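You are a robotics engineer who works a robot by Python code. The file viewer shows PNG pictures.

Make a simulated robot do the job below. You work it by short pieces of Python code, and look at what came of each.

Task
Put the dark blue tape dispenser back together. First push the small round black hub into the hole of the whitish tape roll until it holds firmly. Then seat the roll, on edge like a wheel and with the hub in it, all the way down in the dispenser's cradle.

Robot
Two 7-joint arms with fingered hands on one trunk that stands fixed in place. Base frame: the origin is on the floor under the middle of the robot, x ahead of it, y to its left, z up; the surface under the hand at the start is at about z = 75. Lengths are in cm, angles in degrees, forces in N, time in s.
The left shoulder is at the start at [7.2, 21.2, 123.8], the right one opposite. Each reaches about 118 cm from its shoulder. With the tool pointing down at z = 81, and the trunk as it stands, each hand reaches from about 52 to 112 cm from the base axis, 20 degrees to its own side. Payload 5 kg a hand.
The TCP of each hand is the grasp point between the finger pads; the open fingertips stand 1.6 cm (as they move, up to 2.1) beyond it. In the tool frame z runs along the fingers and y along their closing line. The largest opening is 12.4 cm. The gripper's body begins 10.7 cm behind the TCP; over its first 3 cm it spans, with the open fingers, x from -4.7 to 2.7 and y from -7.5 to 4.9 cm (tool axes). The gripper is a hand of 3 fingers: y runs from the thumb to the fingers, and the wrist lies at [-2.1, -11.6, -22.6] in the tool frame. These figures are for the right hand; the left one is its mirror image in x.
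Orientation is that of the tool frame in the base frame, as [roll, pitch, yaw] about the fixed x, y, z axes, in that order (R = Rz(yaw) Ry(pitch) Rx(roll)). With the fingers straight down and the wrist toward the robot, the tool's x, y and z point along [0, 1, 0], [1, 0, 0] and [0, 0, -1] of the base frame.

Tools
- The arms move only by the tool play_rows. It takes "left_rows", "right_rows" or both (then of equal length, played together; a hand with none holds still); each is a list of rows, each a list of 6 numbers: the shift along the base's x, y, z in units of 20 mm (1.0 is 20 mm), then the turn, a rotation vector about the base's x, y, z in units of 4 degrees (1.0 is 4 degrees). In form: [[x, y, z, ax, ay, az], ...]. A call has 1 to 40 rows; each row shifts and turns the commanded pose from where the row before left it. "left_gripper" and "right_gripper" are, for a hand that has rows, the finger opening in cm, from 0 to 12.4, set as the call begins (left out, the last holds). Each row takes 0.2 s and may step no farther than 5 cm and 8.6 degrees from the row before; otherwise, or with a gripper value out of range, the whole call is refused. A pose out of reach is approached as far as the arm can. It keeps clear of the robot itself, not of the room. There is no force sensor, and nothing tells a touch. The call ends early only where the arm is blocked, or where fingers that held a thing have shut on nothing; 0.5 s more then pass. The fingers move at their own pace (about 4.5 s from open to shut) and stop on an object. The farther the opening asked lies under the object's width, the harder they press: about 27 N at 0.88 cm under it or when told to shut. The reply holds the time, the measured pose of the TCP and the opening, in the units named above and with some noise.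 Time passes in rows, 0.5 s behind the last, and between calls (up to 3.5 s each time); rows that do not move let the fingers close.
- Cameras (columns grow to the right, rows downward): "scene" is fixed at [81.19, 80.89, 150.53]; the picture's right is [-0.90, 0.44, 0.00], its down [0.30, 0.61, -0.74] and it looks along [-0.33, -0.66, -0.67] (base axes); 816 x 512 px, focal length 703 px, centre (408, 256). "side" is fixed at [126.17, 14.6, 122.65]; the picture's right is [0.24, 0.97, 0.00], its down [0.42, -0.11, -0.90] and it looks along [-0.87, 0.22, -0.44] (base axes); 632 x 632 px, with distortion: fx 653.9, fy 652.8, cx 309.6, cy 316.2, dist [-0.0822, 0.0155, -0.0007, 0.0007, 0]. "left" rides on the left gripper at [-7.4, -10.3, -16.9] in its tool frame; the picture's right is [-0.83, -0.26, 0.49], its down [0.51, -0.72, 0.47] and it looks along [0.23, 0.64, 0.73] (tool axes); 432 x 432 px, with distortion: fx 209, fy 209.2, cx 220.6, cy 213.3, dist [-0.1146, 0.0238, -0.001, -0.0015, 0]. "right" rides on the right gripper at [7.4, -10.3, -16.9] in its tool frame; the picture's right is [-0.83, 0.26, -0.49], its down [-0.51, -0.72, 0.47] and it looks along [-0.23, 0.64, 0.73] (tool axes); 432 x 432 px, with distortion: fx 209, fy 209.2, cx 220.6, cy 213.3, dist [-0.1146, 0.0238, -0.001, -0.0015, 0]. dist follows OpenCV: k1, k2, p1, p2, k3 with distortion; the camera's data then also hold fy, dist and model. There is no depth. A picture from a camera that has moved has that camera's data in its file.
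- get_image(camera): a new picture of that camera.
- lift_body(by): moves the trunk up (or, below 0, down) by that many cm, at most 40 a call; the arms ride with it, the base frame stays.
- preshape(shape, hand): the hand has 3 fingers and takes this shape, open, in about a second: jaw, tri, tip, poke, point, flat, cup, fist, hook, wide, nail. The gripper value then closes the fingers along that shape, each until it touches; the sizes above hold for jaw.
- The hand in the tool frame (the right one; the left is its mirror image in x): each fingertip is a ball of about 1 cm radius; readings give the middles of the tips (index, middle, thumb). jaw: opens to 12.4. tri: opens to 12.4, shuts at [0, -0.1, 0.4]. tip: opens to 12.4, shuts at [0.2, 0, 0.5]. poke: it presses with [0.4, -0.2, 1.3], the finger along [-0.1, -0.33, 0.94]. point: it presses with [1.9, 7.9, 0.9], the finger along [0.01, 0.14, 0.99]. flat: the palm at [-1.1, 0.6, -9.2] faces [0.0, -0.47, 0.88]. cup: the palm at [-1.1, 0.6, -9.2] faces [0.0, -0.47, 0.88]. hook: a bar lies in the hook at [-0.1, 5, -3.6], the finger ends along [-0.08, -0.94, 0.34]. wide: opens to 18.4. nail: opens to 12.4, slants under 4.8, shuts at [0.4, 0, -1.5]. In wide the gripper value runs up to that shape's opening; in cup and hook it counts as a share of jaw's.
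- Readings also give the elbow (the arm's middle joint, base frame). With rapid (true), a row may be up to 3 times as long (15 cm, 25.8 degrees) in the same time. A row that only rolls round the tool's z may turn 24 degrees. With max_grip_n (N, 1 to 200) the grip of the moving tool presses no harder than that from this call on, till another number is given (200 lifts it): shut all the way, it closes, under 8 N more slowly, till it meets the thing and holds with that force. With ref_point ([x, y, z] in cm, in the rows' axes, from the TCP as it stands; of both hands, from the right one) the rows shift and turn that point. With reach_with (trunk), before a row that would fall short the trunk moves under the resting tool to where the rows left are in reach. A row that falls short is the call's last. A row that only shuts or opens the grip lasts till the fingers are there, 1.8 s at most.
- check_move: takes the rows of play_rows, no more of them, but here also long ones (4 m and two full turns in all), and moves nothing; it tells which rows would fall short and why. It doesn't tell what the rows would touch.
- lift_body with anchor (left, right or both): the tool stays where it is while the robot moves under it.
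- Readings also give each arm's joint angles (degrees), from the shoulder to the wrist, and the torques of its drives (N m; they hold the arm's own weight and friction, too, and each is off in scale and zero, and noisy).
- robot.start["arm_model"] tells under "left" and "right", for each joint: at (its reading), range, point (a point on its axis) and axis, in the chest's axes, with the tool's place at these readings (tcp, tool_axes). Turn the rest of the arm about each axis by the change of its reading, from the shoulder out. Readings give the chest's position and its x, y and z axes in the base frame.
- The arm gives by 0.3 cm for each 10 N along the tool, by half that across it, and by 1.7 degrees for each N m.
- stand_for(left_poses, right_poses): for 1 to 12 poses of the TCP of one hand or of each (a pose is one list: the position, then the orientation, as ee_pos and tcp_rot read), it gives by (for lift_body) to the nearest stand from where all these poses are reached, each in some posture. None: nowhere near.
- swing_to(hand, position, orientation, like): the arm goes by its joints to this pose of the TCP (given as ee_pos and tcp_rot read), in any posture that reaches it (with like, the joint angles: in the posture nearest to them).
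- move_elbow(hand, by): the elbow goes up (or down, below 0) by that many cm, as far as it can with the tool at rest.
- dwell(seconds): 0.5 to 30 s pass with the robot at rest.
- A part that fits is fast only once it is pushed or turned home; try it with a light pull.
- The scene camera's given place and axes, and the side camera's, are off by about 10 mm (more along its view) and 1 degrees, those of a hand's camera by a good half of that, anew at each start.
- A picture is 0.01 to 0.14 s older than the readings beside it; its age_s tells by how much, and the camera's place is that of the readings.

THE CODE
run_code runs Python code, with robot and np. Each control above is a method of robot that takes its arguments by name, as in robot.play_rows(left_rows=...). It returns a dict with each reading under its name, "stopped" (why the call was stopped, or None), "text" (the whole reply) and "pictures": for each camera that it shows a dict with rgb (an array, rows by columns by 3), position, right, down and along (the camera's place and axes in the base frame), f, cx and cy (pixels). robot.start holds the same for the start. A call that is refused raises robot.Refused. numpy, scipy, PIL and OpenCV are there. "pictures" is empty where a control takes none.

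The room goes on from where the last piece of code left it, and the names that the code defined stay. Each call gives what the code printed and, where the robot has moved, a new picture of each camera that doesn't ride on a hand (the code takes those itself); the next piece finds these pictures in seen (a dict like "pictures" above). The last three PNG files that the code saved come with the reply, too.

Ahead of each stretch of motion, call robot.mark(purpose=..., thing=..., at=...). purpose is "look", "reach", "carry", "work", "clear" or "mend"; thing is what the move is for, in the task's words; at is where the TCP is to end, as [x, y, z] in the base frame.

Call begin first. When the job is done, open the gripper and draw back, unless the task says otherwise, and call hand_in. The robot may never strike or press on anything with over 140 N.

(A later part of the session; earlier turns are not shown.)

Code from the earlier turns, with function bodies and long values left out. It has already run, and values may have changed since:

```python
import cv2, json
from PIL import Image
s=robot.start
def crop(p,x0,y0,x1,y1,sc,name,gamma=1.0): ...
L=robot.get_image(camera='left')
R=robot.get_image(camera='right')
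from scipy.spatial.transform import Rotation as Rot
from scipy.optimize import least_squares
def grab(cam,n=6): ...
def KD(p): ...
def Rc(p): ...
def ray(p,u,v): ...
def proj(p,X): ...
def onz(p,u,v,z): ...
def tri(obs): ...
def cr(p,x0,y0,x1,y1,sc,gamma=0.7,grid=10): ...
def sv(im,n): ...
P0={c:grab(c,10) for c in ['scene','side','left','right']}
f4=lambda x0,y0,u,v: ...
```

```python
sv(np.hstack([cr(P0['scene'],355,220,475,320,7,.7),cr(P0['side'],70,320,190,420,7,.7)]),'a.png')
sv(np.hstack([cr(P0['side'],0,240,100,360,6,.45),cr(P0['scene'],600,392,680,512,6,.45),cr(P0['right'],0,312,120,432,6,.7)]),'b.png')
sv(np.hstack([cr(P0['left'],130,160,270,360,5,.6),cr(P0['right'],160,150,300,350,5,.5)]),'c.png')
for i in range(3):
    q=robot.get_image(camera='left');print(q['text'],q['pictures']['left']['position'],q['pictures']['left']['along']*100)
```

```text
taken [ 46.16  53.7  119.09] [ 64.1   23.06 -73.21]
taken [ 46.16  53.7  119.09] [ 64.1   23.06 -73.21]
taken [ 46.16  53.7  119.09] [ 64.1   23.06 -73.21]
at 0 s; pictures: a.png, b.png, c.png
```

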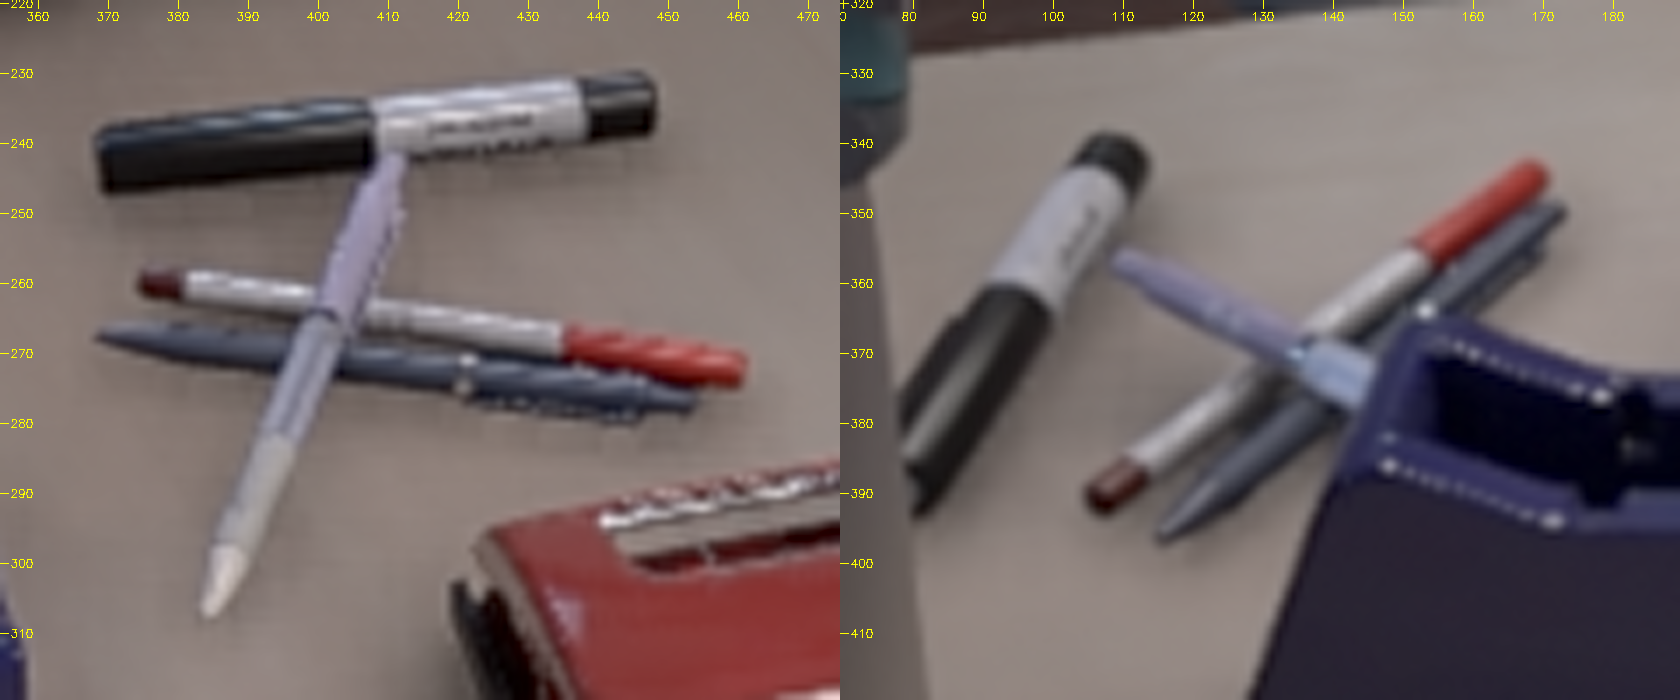

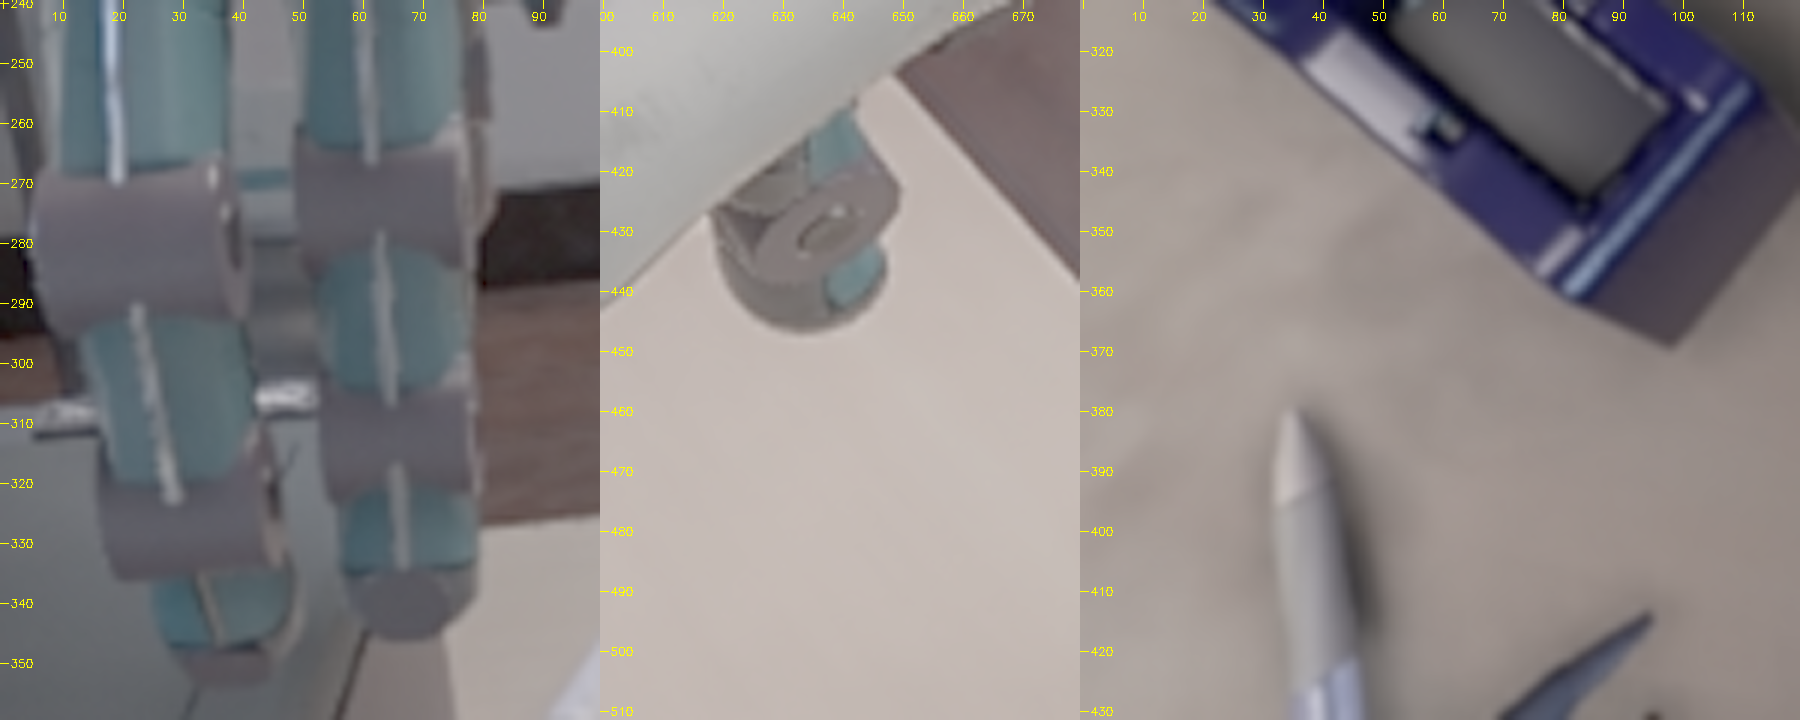

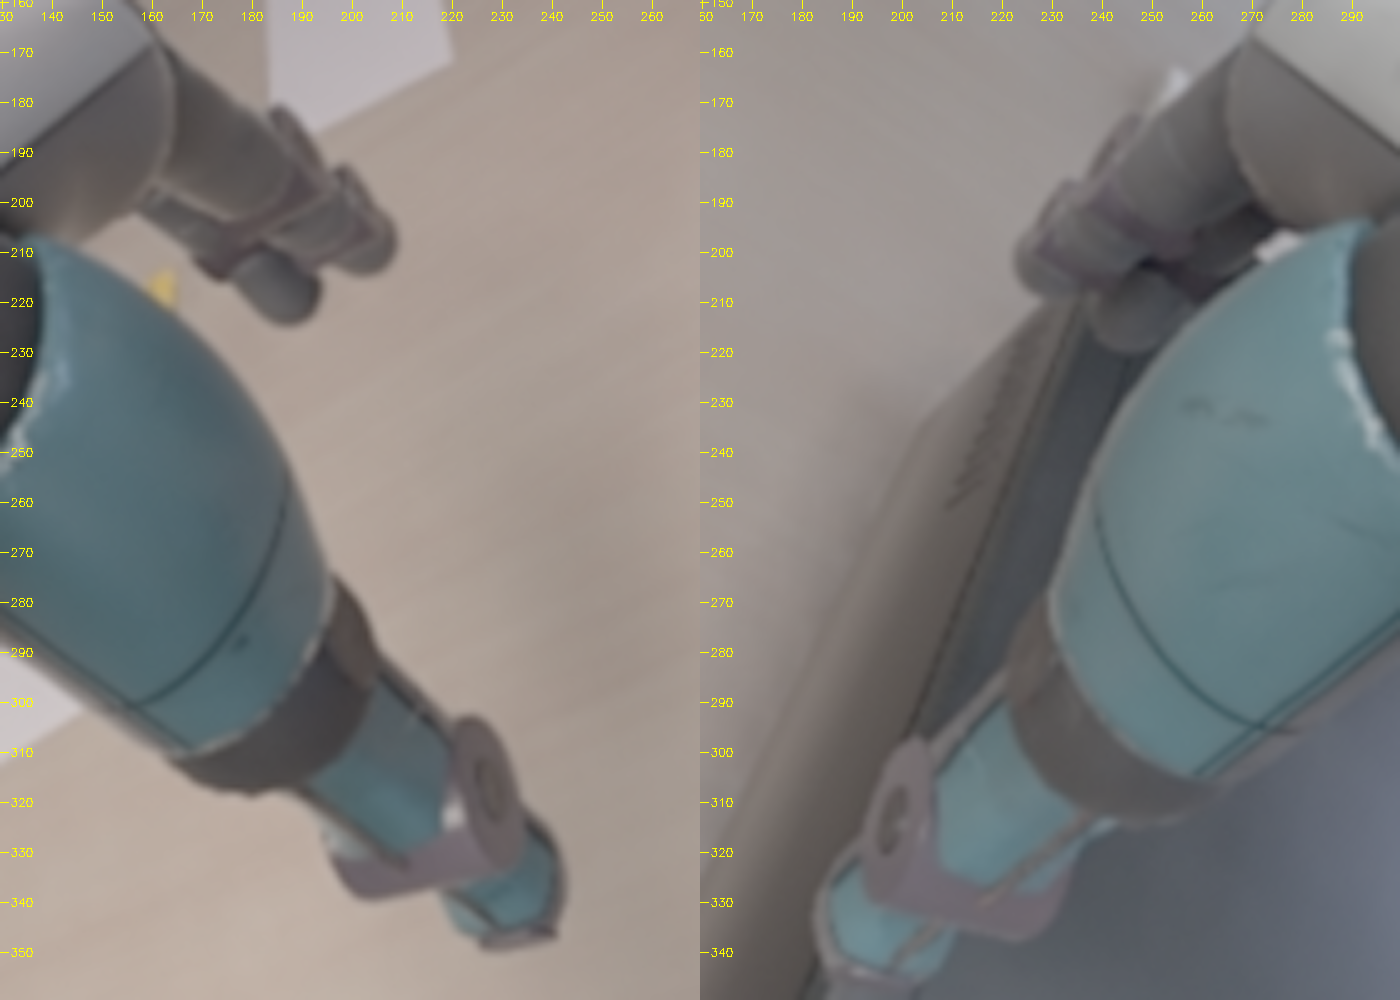

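```python
CAMS=['scene','side','left','right']
PIC={}
for c in CAMS: P0[c]['cam']=c; PIC[c+'0']=P0[c]
def pose(r,h): return np.array(r[h+'_ee_pos'],float),Rot.from_euler('xyz',r[h+'_tcp_rot'],degrees=True).as_matrix()
def tips(r,h):
    p,R=pose(r,h);return p+np.array(r[h+'_fingertips'])@R.T
def corr(p,d):
    q=dict(p);R0=Rc(p);R=Rot.from_rotvec(np.radians(d[3:6])).as_matrix()@R0
    q['position']=p['position']+R0.T@d[:3];q['right'],q['down'],q['along']=R;return q
OBS={ # free points
'roll':{'scene0':(273.5,429.8),'side0':(336.5,473.0),'left0':(364.5,161.6),'right0':(48.8,199.0)},
'hub':{'scene0':(410.1,406.3),'side0':(337.9,379.7),'left0':(403.4,228.2)},
'tailT':{'scene0':(235.4,483.5),'side0':(403.5,505.8),'left0':(328.3,158.0),'right0':(49.8,161.8)},
'tailB':{'scene0':(240.3,487.6),'side0':(402.4,517.2),'left0':(328.9,164)},
'pen1':{'scene0':(368.5,267.4),'side0':(115,396.6),'right0':(95,414.5)},
'pen2':{'scene0':(384.2,307.3),'right0':(35,380)},
'pen3':{'scene0':(461,272.5),'side0':(169.3,344)},
'pen4':{'scene0':(377.7,260.1),'side0':(109,389)},
'pen5':{'scene0':(454,277),'side0':(172.3,349.3)},
'blade':{'scene0':(339.5,316.0),'side0':(232.2,371.6),'right0':(31.8,286)},
}
tl,tr=tips(s,'left'),tips(s,'right')
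KN=[('left0',tl[0],(202.3,208)),('left0',tl[1],(187.3,217.8)),('left0',tl[2],(230.5,336)),
('right0',tr[0],(229.3,202.3)),('right0',tr[1],(246,213)),('right0',tr[2],(195.5,333)),
('side0',tl[2],(513.5,166.7)),('side0',tl[0],(571,197.5)),('side0',tl[1],(589.8,198.5)),('side0',tr[0],(67.5,335)),('side0',tr[1],(37,342)),
('scene0',tr[2],(285.5,166.3)),('scene0',tr[0],(179.3,199.8)),('scene0',tl[2],(633.5,433.5))]
from scipy.ndimage import map_coordinates, gaussian_filter
def darkline(p,a,b,n=10,w=4):
    g=p['rgb'].mean(2);a=np.array(a,float);b=np.array(b,float);t=(b-a)/np.linalg.norm(b-a);nn=np.array([-t[1],t[0]]);out=[]
    for f in np.linspace(0.05,0.95,n):
        c=a+(b-a)*f;ss=np.arange(-w,w+.01,.1)
        pr=np.mean([map_coordinates(g,((c+t*k)[None]+ss[:,None]*nn).T[::-1],order=3,mode='nearest') for k in range(-3,4)],0)
        out.append(c+nn*ss[np.argmin(pr)])
    return np.array(out)
SEAM={'scene0':darkline(P0['scene'],(366,511),(484,458),5),'side0':darkline(P0['side'],(343,301),(571,629),8),
'left0':darkline(P0['left'],(330,222),(430,358),5,6),'right0':darkline(P0['right'],(2,147),(140,73),5,6)}
CAL={c:np.zeros(6) for c in CAMS};PT={}
def BA(verbose=True):
    global CAL,PT,CP,ZT
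    names=list(OBS);hp=[k for k in PIC if PIC[k]['cam'] in('left','right')]
    X0=[tri([(corr(PIC[k],CAL[PIC[k]['cam']]),*uv) for k,uv in OBS[n].items()])[0] for n in names]
    a=onz(P0['side'],343,301,75);b=onz(P0['side'],571,629,75);m=(b[1]-a[1])/(b[0]-a[0])
    x0=np.concatenate([CAL[c] for c in CAMS]+X0+[[a[1]+m*(60-a[0]),m,75]]+[np.zeros(6*len(hp))])
    n0=24+3*len(names)
    def cams(x):
        C={}
        for k,p in PIC.items():
            d=x[6*CAMS.index(p['cam']):][:6].copy()
            if k in hp: d+=x[n0+3+6*hp.index(k):][:6]
            C[k]=corr(p,d)
        return C
    def res(x,v=False):
        C=cams(x);r=[]
        for i,n in enumerate(names):
            X=x[24+3*i:27+3*i];e=[proj(C[k],X)[0]-uv for k,uv in OBS[n].items()];r+=[q/0.4 for q in e]
            if v:print(n,X,np.linalg.norm(e,axis=1))
        es=[]
        for k,X,uv in KN:
            e=proj(C[k],X)[0]-uv;r.append(e/1.3);es.append(np.linalg.norm(e))
        if v:print('known',np.array(es))
        y0,m,z=x[n0:n0+3];A=np.array([60,y0,z]);D=np.array([1,m,0])
        for k,pts in SEAM.items():
            nn=np.cross(A-C[k]['position'],D);nn/=np.linalg.norm(nn)
            e=np.array([ray(C[k],*q)[1]@nn*C[k]['f'] for q in pts]);r.append(e/0.3)
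            if v:print('seam',k,e)
        r.append(x[:24]/np.array([.8,.8,1.3,.8,.8,.8]*2+[.45,.45,.7,.45,.45,.45]*2))
        r.append(x[n0+3:]/np.array([.03,.03,.03,.05,.05,.05]*len(hp)))
        return np.concatenate(r)
    so=least_squares(res,x0,loss='soft_l1',f_scale=2);x=so.x
    sd=np.sqrt(np.diag(np.linalg.inv(so.jac.T@so.jac)))
    CAL={c:x[6*i:6*i+6] for i,c in enumerate(CAMS)};PT={n:x[24+3*i:27+3*i] for i,n in enumerate(names)};CP=cams(x);ZT=x[n0+2]
    if verbose: res(x,True);print(CAL,'table',ZT,'sd roll,hub',sd[24:30],sd[n0+2])
BA()
```

```text
roll [73.82 30.02 77.11] [0.36 0.26 0.13 0.06]
hub [57.16 34.94 77.91] [0.15 0.13 0.08]
tailT [80.16 35.06 77.04] [0.29 0.18 0.22 0.08]
tailB [79.88 35.11 75.33] [2.44 0.53 0.66]
pen1 [50.55  6.75 75.6 ] [0.1  0.04 0.04]
pen2 [51.94 15.65 75.45] [0.1  0.06]
pen3 [38.   14.43 75.78] [0.02 0.02]
pen4 [48.58  5.94 75.69] [0.03 0.03]
pen5 [39.44 14.76 75.64] [0.27 0.25]
blade [60.88 21.18 83.29] [0.47 0.33 0.09]
known [0.44 1.51 0.87 0.44 0.41 0.58 1.05 0.25 0.95 1.14 2.16 0.53 0.98 0.4 ]
seam scene0 [-0.02  0.04  0.01 -0.03 -0.06]
seam side0 [ 0.    0.12 -0.08 -0.01  0.03  0.04 -0.06  0.  ]
seam left0 [ 0.1   0.01  0.01  0.02 -0.02]
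seam right0 [-0.04 -0.13 -0.1   0.1   0.14]
{'scene': array([ 0.62, -0.63, -2.47,  0.06, -0.19,  0.11]), 'side': array([-0.16,  0.42,  0.75,  0.21,  0.27, -0.19]), 'left': array([ 0.54, -0.32, -0.1 , -0.47, -0.62,  0.05]), 'right': array([ 0.33,  0.19,  0.61, -0.05, -0.23,  0.37])} table 75.13443406038868 sd roll,hub [0.09 0.07 0.1  0.1  0.07 0.11] 0.10143892503089882
at 0 s; pictures: none, as the robot has not moved
```

```python
sc,sd,rc,lc=CP['scene0'],CP['side0'],CP['right0'],CP['left0']
print('slot near-robot back',tri([(sc,347.5,290),(sd,183.5,374.8),(rc,57.3,335)]))
print('slot far back',tri([(sc,320.3,293.7),(sd,178,392),(rc,85.8,308.7)]))
print('front top corners',tri([(sc,321,317.5),(sd,233,381.5),(rc,49.3,269)]),tri([(sc,358,312.5),(sd,237,361),(rc,8.7,300.7)]))
print('rear top corners',tri([(sc,313,270.5),(sd,143,387),(rc,111.5,324.5)]),tri([(sc,347.5,266),(sd,154,364),(rc,80,360.5)]))
print('front bottom',onz(sc,325.5,358,75.5),onz(sc,360.3,352.7,75.5),'rear bottom',onz(rc,122.5,339,75.8),onz(rc,98,369.5,75.8))
for z in (81.2,81.5):
  print(z,'cav',onz(sd,210,378,z),onz(sd,208,388.7,z),onz(sd,186,378,z),onz(sd,182,388.7,z),onz(sd,154.5,370.5,z+.9),'slot',onz(sd,175.3,391,z),onz(sd,181.3,391,z))
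def edge_circle(p,C,r,ax=(0,0,1),w=2.5,n=48,sign=0):
    ax=np.array(ax,float);ax/=np.linalg.norm(ax);e1=np.cross(ax,[0.1,1,0.05]);e1/=np.linalg.norm(e1);e2=np.cross(ax,e1)
    th=np.linspace(0,2*np.pi,n,endpoint=False);U=np.cos(th)[:,None]*e1+np.sin(th)[:,None]*e2
    a=proj(p,C+r*U);t=np.roll(a,-1,0)-np.roll(a,1,0);nn=np.c_[t[:,1],-t[:,0]];nn/=np.linalg.norm(nn,axis=1)[:,None]
    if ((a-a.mean(0))*nn).sum()<0: nn=-nn
    g=p['rgb'].mean(2);ss=np.arange(-w,w+.01,.05);out=[];st=[]
    for c,m in zip(a,nn):
        pr=np.gradient(map_coordinates(g,(c[None]+ss[:,None]*m).T[::-1],order=3,mode='nearest'))/.05
        pr=np.abs(pr) if sign==0 else pr*sign
        out.append(c+m*ss[np.argmax(pr)]);st.append(pr.max())
    return np.array(out),np.array(st)
def fitc(p,pts,z):
    X=np.array([onz(p,*q,z) for q in pts])[:,:2]
    so=least_squares(lambda x:np.linalg.norm(X-x[:2],axis=1)-x[2],[*X.mean(0),1.],loss='cauchy',f_scale=.03);return so.x
for k in CP:
    print(k,fitc(CP[k],edge_circle(CP[k],PT['roll'],2.65,sign=-1)[0],PT['roll'][2]),fitc(CP[k],edge_circle(CP[k],PT['roll'],1.27,sign=1)[0],PT['roll'][2]))
print('hub dia',np.linalg.norm(onz(sd,328.5,380,77.9)-onz(sd,347.4,380,77.9)),np.linalg.norm(onz(sc,400.8,406.5,77.9)-onz(sc,419.5,406.5,77.9)))
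for z in [75.1,76,76.1,77.9,78.7,78.8]: print(z,proj(sd,[*PT['hub'][:2],z]))
print('printer',onz(sc,308,270,75.1),onz(sc,138,317,75.1),tri([(sc,318,185),(rc,170,390)]))
print('table edge',onz(sc,440,172,75.1),onz(sc,742,510,75.1))
AM=s['arm_model']
def FK(h,q,r=None):
    r=r or s;m=AM[h];R=np.eye(3);t=np.zeros(3);pts=[]
    for i in range(7):
        p=np.array(m['point'][i]);a=np.array(m['axis'][i]);a=a/np.linalg.norm(a);pts.append(R@p+t)
        Ri=Rot.from_rotvec(a*np.radians(q[i]-m['at'][i])).as_matrix();t=t+R@(p-Ri@p);R=R@Ri
    Cx=np.array(r['chest axes']).T;c=np.array(r['chest position'])
    return c+Cx@(R@m['tcp']+t),Cx@R@np.array(m['tool_axes']).T,c+np.array(pts)@Cx.T
for h in('left','right'):print(FK(h,s[h+'_joint angles']))
```

```text
slot near-robot back (array([57.52, 15.75, 81.73]), [0.04, 0.05, 0.07])
slot far back (array([61.31, 14.72, 81.77]), [0.03, 0.09, 0.11])
front top corners (array([63.36, 20.81, 83.59]), [0.09, 0.13, 0.05]) (array([58.6 , 22.  , 83.44]), [0.11, 0.1, 0.03])
rear top corners (array([60.84, 10.91, 82.77]), [0.02, 0.11, 0.09]) (array([56.07, 12.24, 82.84]), [0.03, 0.17, 0.19])
front bottom [63.43 20.91 75.5 ] [58.67 22.18 75.5 ] rear bottom [60.07  7.93 75.8 ] [55.3   9.15 75.8 ]
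81.2 cav [58.15 18.75 81.2 ] [60.47 18.27 81.2 ] [57.45 15.95 81.2 ] [59.74 15.32 81.2 ] [56.32 12.37 82.1 ] slot [60.06 14.53 81.2 ] [60.22 15.21 81.2 ]
81.5 cav [58.64 18.72 81.5 ] [60.95 18.24 81.5 ] [57.95 15.94 81.5 ] [60.23 15.31 81.5 ] [56.84 12.39 82.4 ] slot [60.54 14.53 81.5 ] [60.71 15.2  81.5 ]
scene0 [73.83 30.07  2.63] [73.85 30.05  1.26]
side0 [73.79 29.99  2.62] [73.76 30.    1.26]
left0 [73.82 30.05  2.67] [73.84 30.02  1.26]
right0 [73.8  29.99  2.63] [73.82 29.98  1.26]
hub dia 2.413649797014179 2.38552613534632
75.1 [[337.66 398.26]]
76 [[337.76 392.41]]
76.1 [[337.77 391.76]]
77.9 [[337.98 379.87]]
78.7 [[338.07 374.51]]
78.8 [[338.08 373.84]]
printer [59.28  2.58 75.1 ] [85.53  1.03 75.1 ] (array([56.85,  4.09, 92.16]), [0.18, 0.18])
table edge [ 27.73 -11.67  75.1 ] [27.82 63.4  75.1 ]
(array([ 56.62,  61.08, 102.27]), array([[-0.,  1., -0.],
       [ 1.,  0., -0.],
       [-0., -0., -1.]]), array([[  7.26,  12.82, 123.89],
       [  7.26,  21.2 , 123.89],
       [  6.47,  33.53, 116.59],
       [  7.73,  63.34, 100.97],
       [ 20.4 ,  65.51, 107.84],
       [ 45.07,  63.23, 124.82],
       [ 48.37,  63.23, 120.43]]))
(array([68.71,  5.61, 97.96]), array([[-0.,  1.,  0.],
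       [ 1.,  0.,  0.],
       [ 0.,  0., -1.]]), array([[  7.26, -12.77, 123.89],
       [  7.25, -21.14, 123.89],
       [ 16.49, -22.37, 112.98],
       [ 40.35, -23.06,  89.22],
       [ 47.79, -14.14,  98.03],
       [ 57.1 ,   3.47, 120.5 ],
       [ 60.42,   3.47, 116.1 ]]))
at 0 s; pictures: none, as the robot has not moved
```

```python
def Rdown(psi):
    y=np.array([np.cos(np.radians(psi)),np.sin(np.radians(psi)),0]);z=np.array([0,0,-1.]);return np.c_[np.cross(y,z),y,z]
def Rzx(z,x):
    z=np.array(z,float);z/=np.linalg.norm(z);x=np.array(x,float);x-=z*(x@z);x/=np.linalg.norm(x);return np.c_[x,np.cross(z,x),z]
def dirz(a,e=0):a,e=np.radians([a,e]);return np.array([np.cos(a)*np.cos(e),np.sin(a)*np.cos(e),np.sin(e)])
def rv(v):return Rot.from_rotvec(np.radians(v)).as_matrix()
def eul(R):return Rot.from_matrix(R).as_euler('xyz',degrees=True)
def IK(h,p,R,q0,r=None,w=0.003):
    lo,hi=np.array(AM[h]['range']).T
    def f(q):
        a,B,_=FK(h,q,r);return np.r_[a-p,np.degrees(Rot.from_matrix(B@R.T).as_rotvec())*.5,w*(q-q0)]
    so=least_squares(f,np.clip(q0,lo+.11,hi-.11),bounds=(lo+.1,hi-.1));return so.x,np.linalg.norm(so.fun[:6])
def track(h,q,poses,r=None,n=8):
    q=np.array(q,float)
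    for p1,R1 in poses:
        p0,R0,_=FK(h,q,r);w=Rot.from_matrix(R1@R0.T).as_rotvec();em=0
        for t in np.linspace(0,1,n+1)[1:]:
            q,e=IK(h,p0+(np.array(p1)-p0)*t,Rot.from_rotvec(w*t).as_matrix()@R0,q,r);em=max(em,e)
        pts=FK(h,q,r)[2];print(h,np.array(p1),q.round(),'err %.2f'%em,'elbow',pts[3].round(),'wrist',pts[5].round())
    return q
def seg(p0,R0,p1,R1,n,ease=True):
    w=np.degrees(Rot.from_matrix(R1@R0.T).as_rotvec());t=np.linspace(0,1,n+1)
    if ease:t=.35*t+.65*(3*t**2-2*t**3)
    return [list(np.r_[(np.array(p1)-p0)*d/2,w*d/4]) for d in np.diff(t)]
def chk(h,poses,r=None,n=5):
    p,R=pose(r or s,h);rows=[]
    for p1,R1 in poses: rows+=seg(p,R,p1,R1,n,False);p,R=np.array(p1,float),R1
    print(robot.check_move(**{h+'_rows':rows})['text'])
for a,H in [(-14.7,(66,22,96)),(10,(68,25,96))]:
    LP=[((57.2,34.9,78),Rdown(-70)),((73.8,30,78),Rdown(-70)),((73.8,30,84),Rdown(-70)),(H,Rzx(dirz(a),(0,0,1)))]
    RP=[(np.array(H)+(0,0,9),Rdown(a)),(H,Rdown(a)),((59.4,15.2,90),Rdown(-14.7)),((59.4,15.2,83.3),Rdown(-14.7))]
    track('left',s['left_joint angles'],LP);chk('left',LP)
    track('right',s['right_joint angles'],RP);chk('right',RP)
```

```text
left [57.2 34.9 78. ] [ 31.  47.  -2. 109.  79. -82. -52.] err 0.00 elbow [13. 56. 91.] wrist [ 55.  47. 101.]
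left [73.8 30.  78. ] [ 56.  36. -16.  87.  72. -85. -55.] err 0.00 elbow [29. 48. 91.] wrist [ 72.  42. 101.]
left [73.8 30.  84. ] [ 59.  37. -16.  90.  73. -89. -51.] err 0.00 elbow [30. 49. 93.] wrist [ 72.  42. 107.]
left [66 22 96] [  21.   27.    8.  122.   95.  -49. -144.] err 0.00 elbow [ 6. 43. 81.] wrist [47. 39. 98.]
every row is in reach
left fingertips at the last pose, as now bent (base frame): [[64.7, 15.1, 95.1], [64.8, 15.0, 97.6], [68.1, 28.9, 96.0]]
right [ 66  22 105] [ 106.    3.  -75.  100.   43. -115.   96.] err 0.00 elbow [ 54. -20. 116.] wrist [ 54.  23. 128.]
right [66 22 96] [ 101.    4.  -80.  100.   38. -110.   98.] err 0.00 elbow [ 53. -21. 111.] wrist [ 54.  23. 119.]
right [59.4 15.2 90. ] [  95.   12.  -84.  114.   34. -112.  104.] err 0.00 elbow [ 51. -28. 106.] wrist [ 48.  16. 113.]
right [59.4 15.2 83.3] [  92.   13.  -89.  111.   29. -107.  105.] err 0.00 elbow [ 50. -28. 103.] wrist [ 48.  16. 106.]
every row is in reach
right fingertips at the last pose, as now bent (base frame): [[66.5, 14.3, 82.8], [66.0, 11.8, 82.7], [52.5, 17.0, 83.0]]
left [57.2 34.9 78. ] [ 31.  47.  -2. 109.  79. -82. -52.] err 0.00 elbow [13. 56. 91.] wrist [ 55.  47. 101.]
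left [73.8 30.  78. ] [ 56.  36. -16.  87.  72. -85. -55.] err 0.00 elbow [29. 48. 91.] wrist [ 72.  42. 101.]
left [73.8 30.  84. ] [ 59.  37. -16.  90.  73. -89. -51.] err 0.00 elbow [30. 49. 93.] wrist [ 72.  42. 107.]
left [68 25 96] [ 19.  39.  -5. 129.  35. -19. -86.] err 0.00 elbow [ 5. 51. 86.] wrist [44. 32. 98.]
every row is in reach
left fingertips at the last pose, as now bent (base frame): [[69.7, 18.1, 95.1], [69.8, 18.1, 97.6], [67.0, 32.2, 96.0]]
right [ 68  25 105] [  78.  -12.  -45.   99.    7. -113.   41.] err 0.00 elbow [45. -9. 97.] wrist [ 57.  21. 128.]
right [68 25 96] [  72.   -9.  -48.   99.    4. -106.   42.] err 0.00 elbow [ 42. -11.  92.] wrist [ 57.  21. 119.]
right [59.4 15.2 90. ] [  49.  -13.  -42.  114.  -29. -115.   41.] err 0.00 elbow [26. -8. 82.] wrist [ 48.  16. 113.]
right [59.4 15.2 83.3] [  44.  -10.  -43.  111.  -29. -108.   45.] err 0.00 elbow [ 23. -10.  80.] wrist [ 48.  16. 106.]
every row is in reach
right fingertips at the last pose, as now bent (base frame): [[66.5, 14.3, 82.8], [66.0, 11.8, 82.7], [52.5, 17.0, 83.0]]
at 0 s; pictures: scene, side
```

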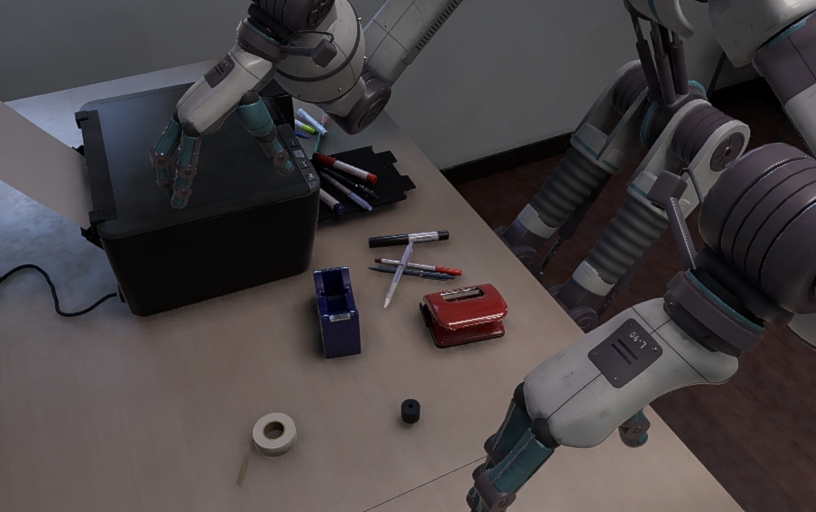

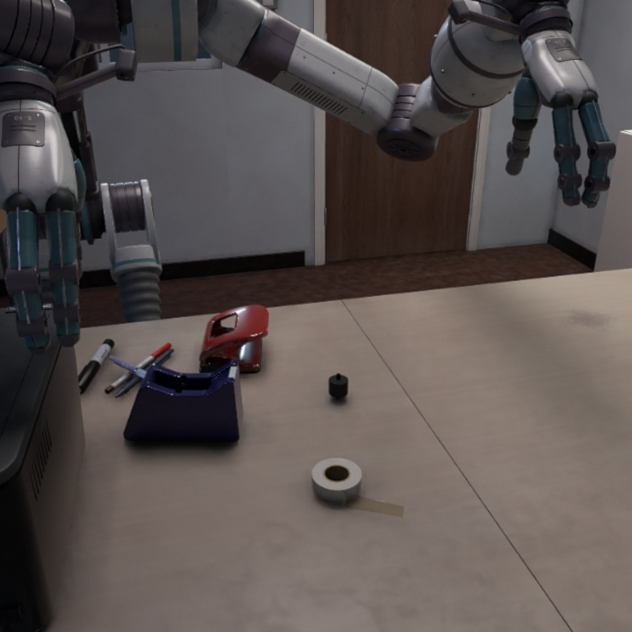

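```python
last=s
def show(r,hs=('left','right')):
    print('t',r['t'],'stopped',r['stopped'],'chest',r['chest position'])
    for h in hs: print(h,r[h+'_ee_pos'],r[h+'_tcp_rot'],'w',r[h+'_gripper_width'],r[h+'_fingertips'],'\n   q',r[h+'_joint angles'],'elb',r[h+'_elbow'],'\n   tq',r[h+'_joint torques'])
def play(**k):
    global last
    last=robot.play_rows(**k);show(last,[h for h in('left','right') if h+'_rows' in k]);return last
def snap(tag,cams=CAMS,n=6):
    out={}
    for c in cams:
        p=grab(c,n);p['cam']=c;out[c]=p
    SN[tag]=(out,last);return {c:corr(p,CAL[c]) for c,p in out.items()}
SN={}
def around(p,X,hw,size=700,gamma=.6,marks=(),grid=10):
    u,v=proj(p,X)[0];H,W=p['rgb'].shape[:2]
    x0=int(np.clip(round(u-hw),0,W-2*hw));y0=int(np.clip(round(v-hw),0,H-2*hw));sc=size/(2*hw)
    im=cr(p,x0,y0,x0+2*hw,y0+2*hw,sc,gamma,grid)
    for M,col in marks:
        for a,b in proj(p,M):cv2.circle(im,(int((a-x0+.5)*sc),int((b-y0+.5)*sc)),1,col,-1)
    return im
def circ(C,r,ax=(0,0,1),n=36):
    ax=np.array(ax,float);ax/=np.linalg.norm(ax);e1=np.cross(ax,[0.3,1,0.45]);e1/=np.linalg.norm(e1);e2=np.cross(ax,e1)
    th=np.linspace(0,2*np.pi,n,endpoint=False);return np.array(C)+r*(np.cos(th)[:,None]*e1+np.sin(th)[:,None]*e2)
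def balls(p,T,r=1.0):return np.vstack([circ(t,r,t-p['position'],20) for t in T])
T=[56.76,35.04,82.0]
robot.mark(purpose='reach',thing='black hub',at=[56.8,35.0,78.1])
r=play(left_rows=seg(*pose(last,'left'),T,Rdown(-90),17),left_gripper=3.6)
print(r['text'])
C=snap('1')
hubm=np.vstack([circ(PT['hub'],1.2),circ(PT['hub']-[0,0,1.9],1.2)])
sv(np.hstack([around(C[c],PT['hub']+[0,0,2],45,marks=[(hubm,(255,0,0)),(balls(C[c],tips(last,'left')),(0,255,0))]) for c in('left','side')]),'a.png')
sv(cr(C['left'],0,0,432,432,2.5,.7,20),'b.png')
```

```text
t 4.0 stopped None chest [5.46, 0.03, 124.81]
left [56.89, 34.98, 82.17] [-180.0, -0.4, -0.2] w 3.63 [[-0.77, 2.72, 0.46], [1.47, 2.84, 0.52], [0.0, -2.85, 0.45]] 
   q [39.6, 50.5, -8.5, 106.7, 88.5, -91.7, -65.9] elb [17.4, 57.82, 94.53] 
   tq [31.72, 39.94, 15.72, 10.41, 0.31, 0.57, 0.11]
t: 4.0
left_ee_pos: [56.89, 34.98, 82.17]
left_tcp_rot: [-180.0, -0.4, -0.2]
left_gripper_width: 3.63
left_shape: jaw
left_fingertips: [[-0.77, 2.72, 0.46], [1.47, 2.84, 0.52], [0.0, -2.85, 0.45]]
left_joint angles: [39.6, 50.5, -8.5, 106.7, 88.5, -91.7, -65.9]
left_joint torques: [31.72, 39.94, 15.72, 10.41, 0.31, 0.57, 0.11]
left_elbow: [17.4, 57.82, 94.53]
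right_ee_pos: [68.6, 5.57, 97.96]
right_tcp_rot: [-180.0, 0.0, 89.9]
right_gripper_width: 12.36
right_shape: jaw
right_fingertips: [[0.87, 7.14, 0.48], [-1.58, 7.25, 0.46], [0.02, -7.17, 0.19]]
right_joint angles: [67.5, 4.9, -37.5, 114.8, 6.4, -114.2, 40.0]
right_joint torques: [35.89, -6.62, 8.06, 11.58, -0.68, 1.21, -0.13]
right_elbow: [40.12, -22.97, 89.05]
left joints allow a turn about the tool's z of: [140.0, -210.0]
trunk travel left (down, up): [-43.3, 13.1]
chest position: [5.46, 0.03, 124.81]
chest axes: [[0.8891, -0.0001, -0.4577], [0.0001, 1.0, 0.0], [0.4577, 0.0, 0.8891]]
at 4 s; pictures: scene, side, a.png, b.png
```

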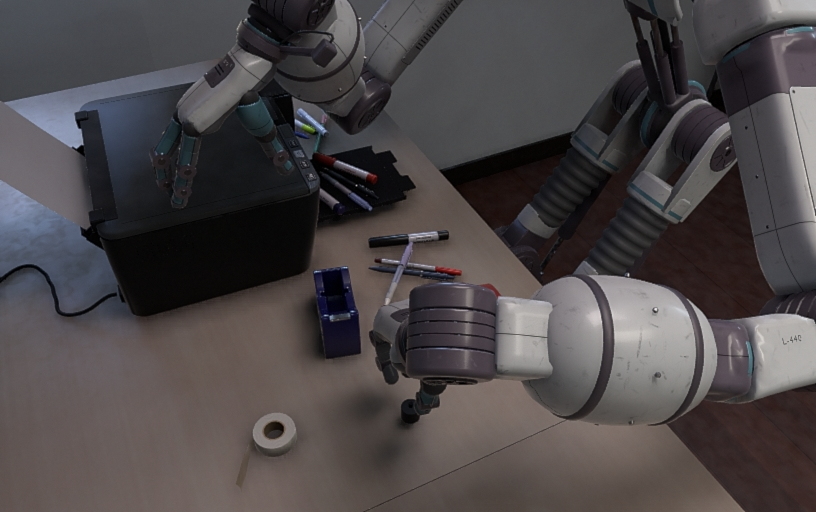

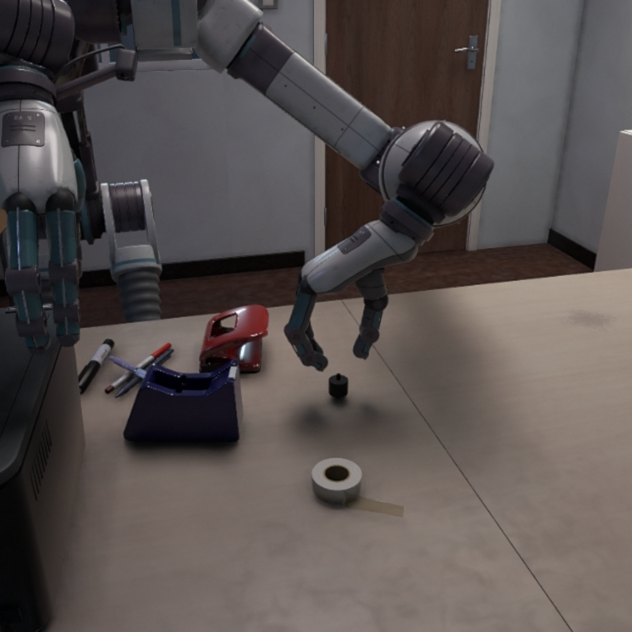

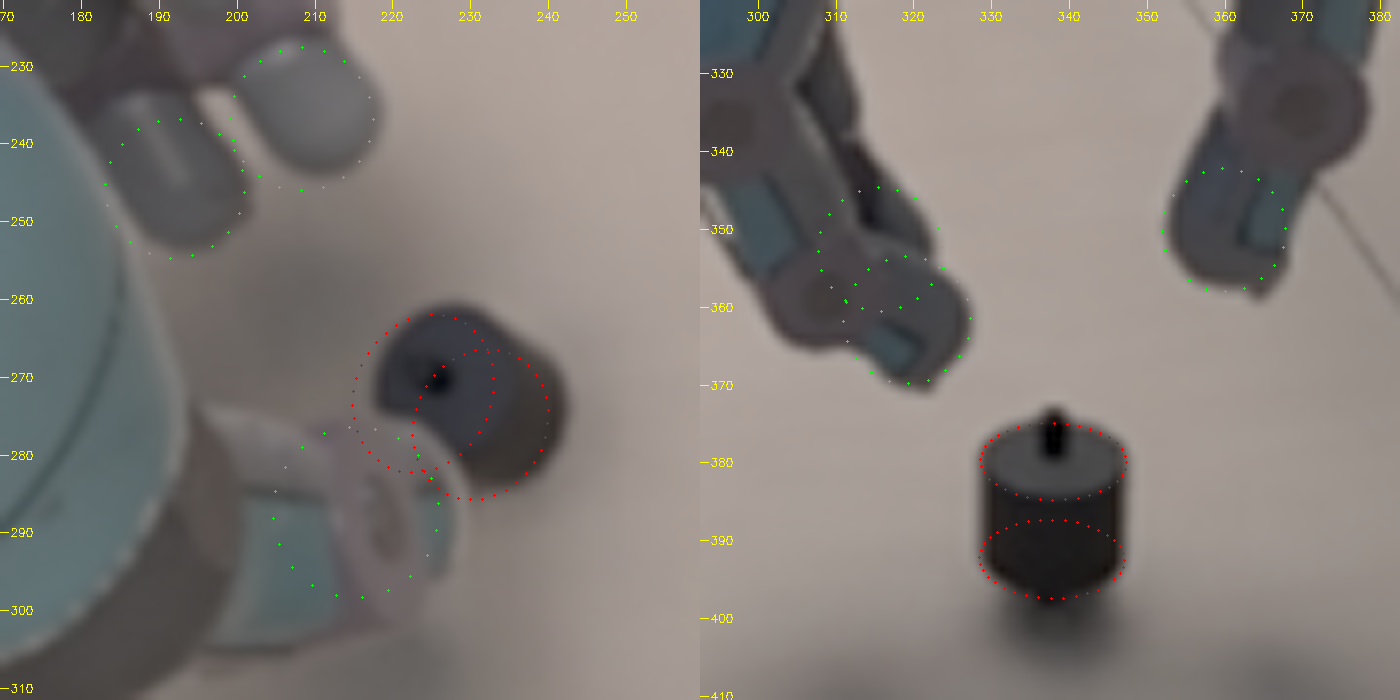

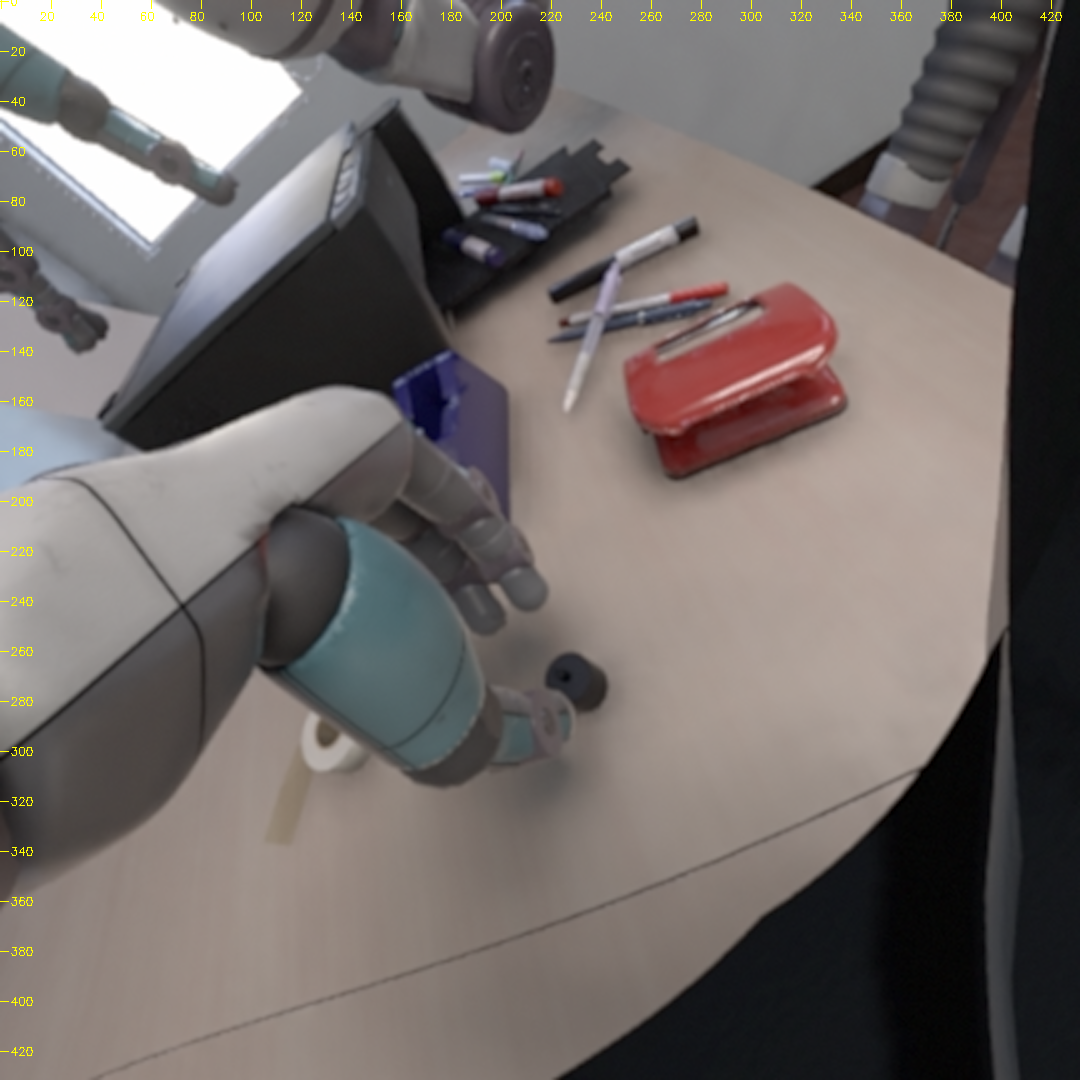

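```python
MOUNT={}
for h in('left','right'):
    p,R=pose(s,h);q=s['pictures'][h];MOUNT[h]=(R.T@(q['position']-p),Rc(q)@R)
def campose(p,h):
    R=Rc(p).T@MOUNT[h][1];return p['position']-R@MOUNT[h][0],R
print(campose(SN['1'][0]['left'],'left')[0],eul(campose(SN['1'][0]['left'],'left')[1]))
C=snap('1');p1=SN['1'][0]['left']
print(campose(p1,'left')[0],eul(campose(p1,'left')[1]))
sv(np.hstack([cr(p1,210,80,310,180,8,.7),cr(p1,90,270,170,370,8,.7)]),'a.png')
sv(np.hstack([cr(p1,175,220,255,300,10,.6),cr(p1,20,60,100,140,10,.6)]),'b.png')
print({n:proj(C['left'],X)[0] for n,X in PT.items()},proj(C['left'],tips(last,'right')))
```

```text
[56.67 35.12 82.14] [-179.91   -0.33   -0.07]
[56.67 35.12 82.14] [-179.91   -0.33   -0.07]
{'roll': array([128.64, 291.17]), 'hub': array([223.76, 271.92]), 'tailT': array([101.72, 337.41]), 'tailB': array([112.35, 337.86]), 'pen1': array([217.5 , 137.09]), 'pen2': array([224.45, 165.57]), 'pen3': array([289.  , 116.01]), 'pen4': array([224.16, 129.49]), 'pen5': array([282.93, 122.16]), 'blade': array([157.71, 187.71])} [[ 31.1  134.74]
 [ 35.48 128.75]
 [ 85.37  74.  ]]
at 4 s; pictures: a.png, b.png
```

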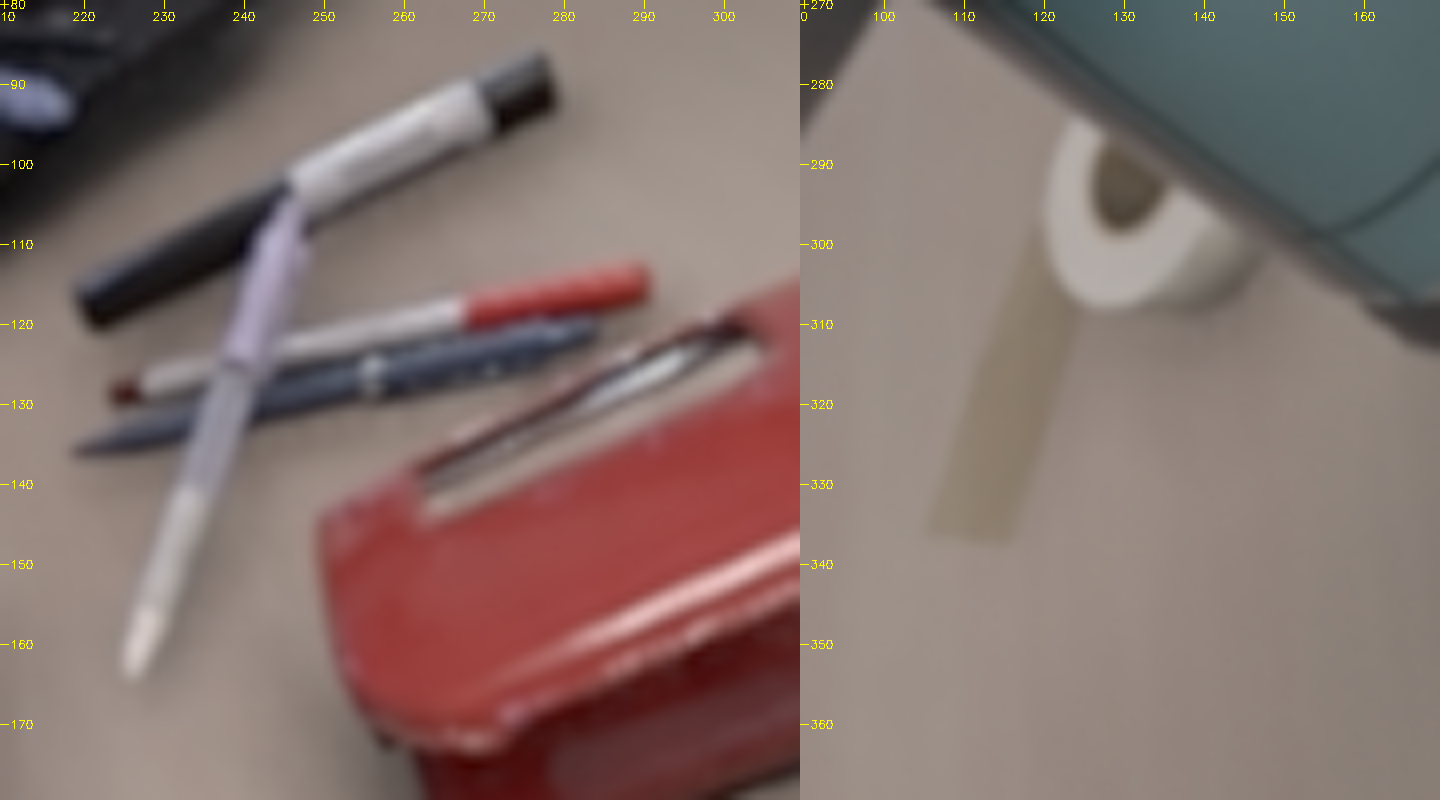

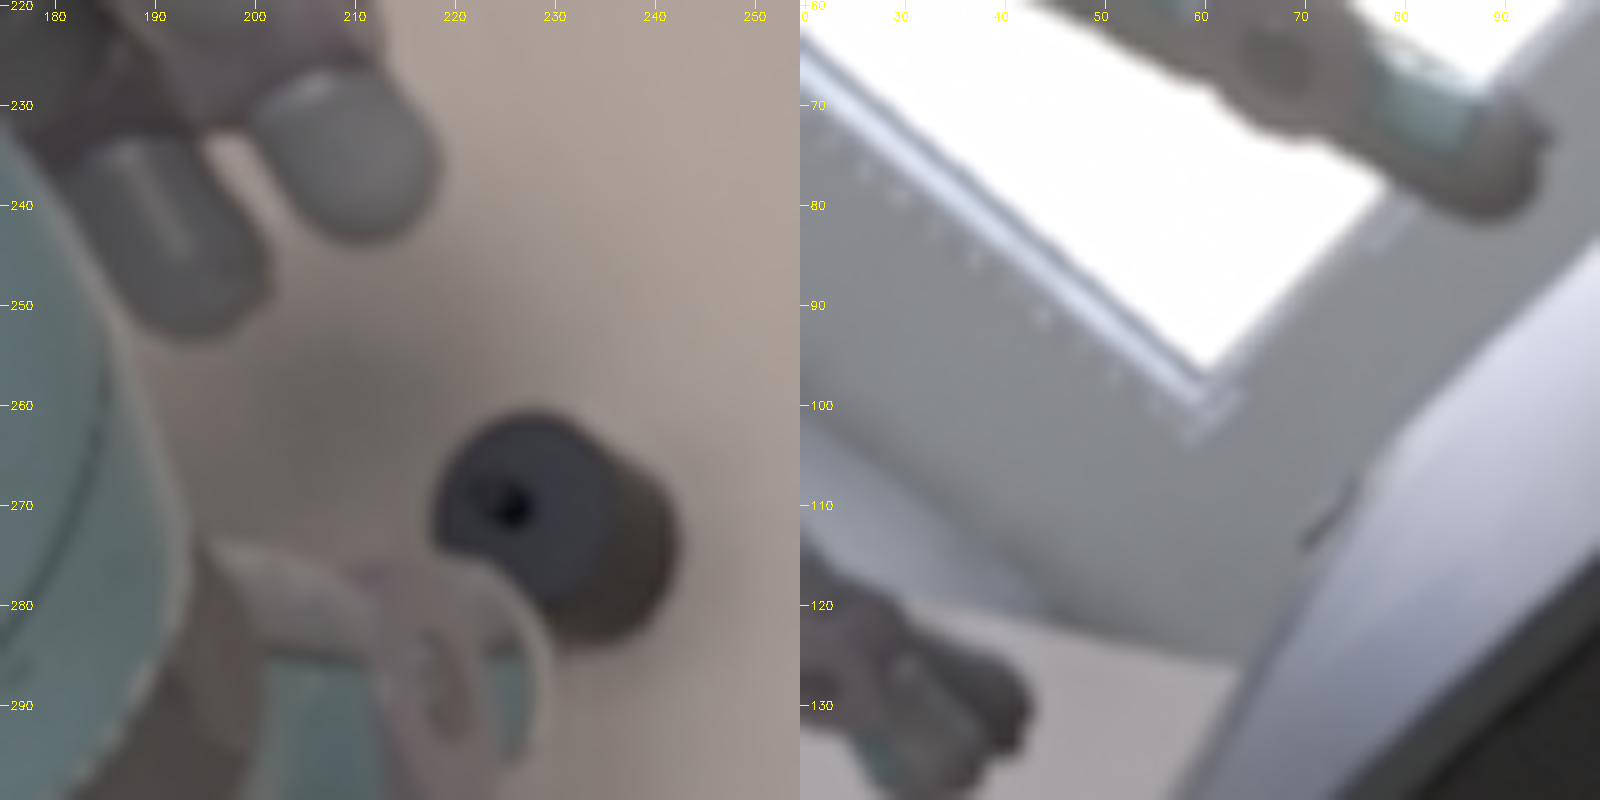

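```python
def now(h):
    return campose(robot.get_image(camera=h)['pictures'][h],h)
def tipsnow(h):
    p,R=now(h);return p+np.array(last[h+'_fingertips'])@R.T
PIC['left1']=p1
for n,uv in {'hub':(226.7,270.6),'roll':(131,291),'tailT':(105,336.6),'tailB':(116.2,337.3),'pen1':(218.7,136),'pen2':(226,164),'pen3':(290.5,114.7),'pen4':(225.5,128.2),'pen5':(284.3,120.7)}.items():OBS[n]['left1']=uv
OBS['tailB'].pop('scene0')
t1=tipsnow('left')
KN+=[('left1',t1[0],(210,235.3)),('left1',t1[1],(193.5,245.5)),('left1',t1[2],(219.3,285.7)),('left1',tr[2],(86,75.3)),('side0',t1[2],(360,350.2)),('side0',t1[1],(319.2,361.7))]
SEAM['left1']=darkline(p1,(42,430),(365,308),7,14)
BA()
C={c:corr(p,CAL[c]) for c,p in SN['1'][0].items()}
hubm=np.vstack([circ(PT['hub'],1.2),circ(PT['hub']-[0,0,1.9],1.2)])
sv(np.hstack([around(C[c],PT['hub']+[0,0,2],45,600,marks=[(hubm,(255,0,0)),(balls(C[c],t1),(0,255,0))]) for c in('left','side','scene')]),'a.png')
```

```text
roll [73.68 30.11 77.  ] [0.1  0.27 0.05 0.02 0.37]
hub [56.96 34.99 77.82] [0.3  0.17 0.15 0.33]
tailT [80.01 35.16 76.9 ] [0.09 0.09 0.15 0.26 0.18]
tailB [79.69 35.29 75.06] [0.05 0.33 0.27]
pen1 [50.33  6.71 75.51] [0.14 0.08 0.14 0.08]
pen2 [51.72 15.64 75.4 ] [0.19 0.13 0.33]
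pen3 [37.74 14.41 75.71] [0.11 0.03 0.15]
pen4 [48.33  5.9  75.59] [0.01 0.05 0.06]
pen5 [39.2  14.74 75.59] [0.3  0.27 0.05]
blade [60.73 21.22 83.22] [0.47 0.35 0.05]
known [0.69 1.03 2.16 0.43 0.48 0.87 1.61 0.66 0.99 1.   2.33 1.26 0.44 1.21 1.58 1.37 1.18 1.23 0.59 0.65]
seam scene0 [-0.05  0.05  0.06  0.07  0.07]
seam side0 [ 0.05  0.16 -0.05  0.    0.03  0.04 -0.07 -0.02]
seam left0 [-0.04 -0.07 -0.01  0.04  0.05]
seam right0 [-0.05 -0.12 -0.07  0.15  0.22]
seam left1 [-0.11 -0.1  -0.03  0.06  0.17  0.34 -8.68]
{'scene': array([ 0.47, -0.45, -2.53, -0.05, -0.38,  0.26]), 'side': array([-0.03,  0.52,  0.65,  0.11,  0.35, -0.19]), 'left': array([ 0.51, -0.41, -0.23, -0.13, -0.56, -0.12]), 'right': array([ 0.37,  0.15,  0.51,  0.09, -0.08,  0.53])} table 75.0919144944546 sd roll,hub [0.06 0.06 0.07 0.05 0.05 0.08] 0.07530026169621336
at 4 s; pictures: a.png
```

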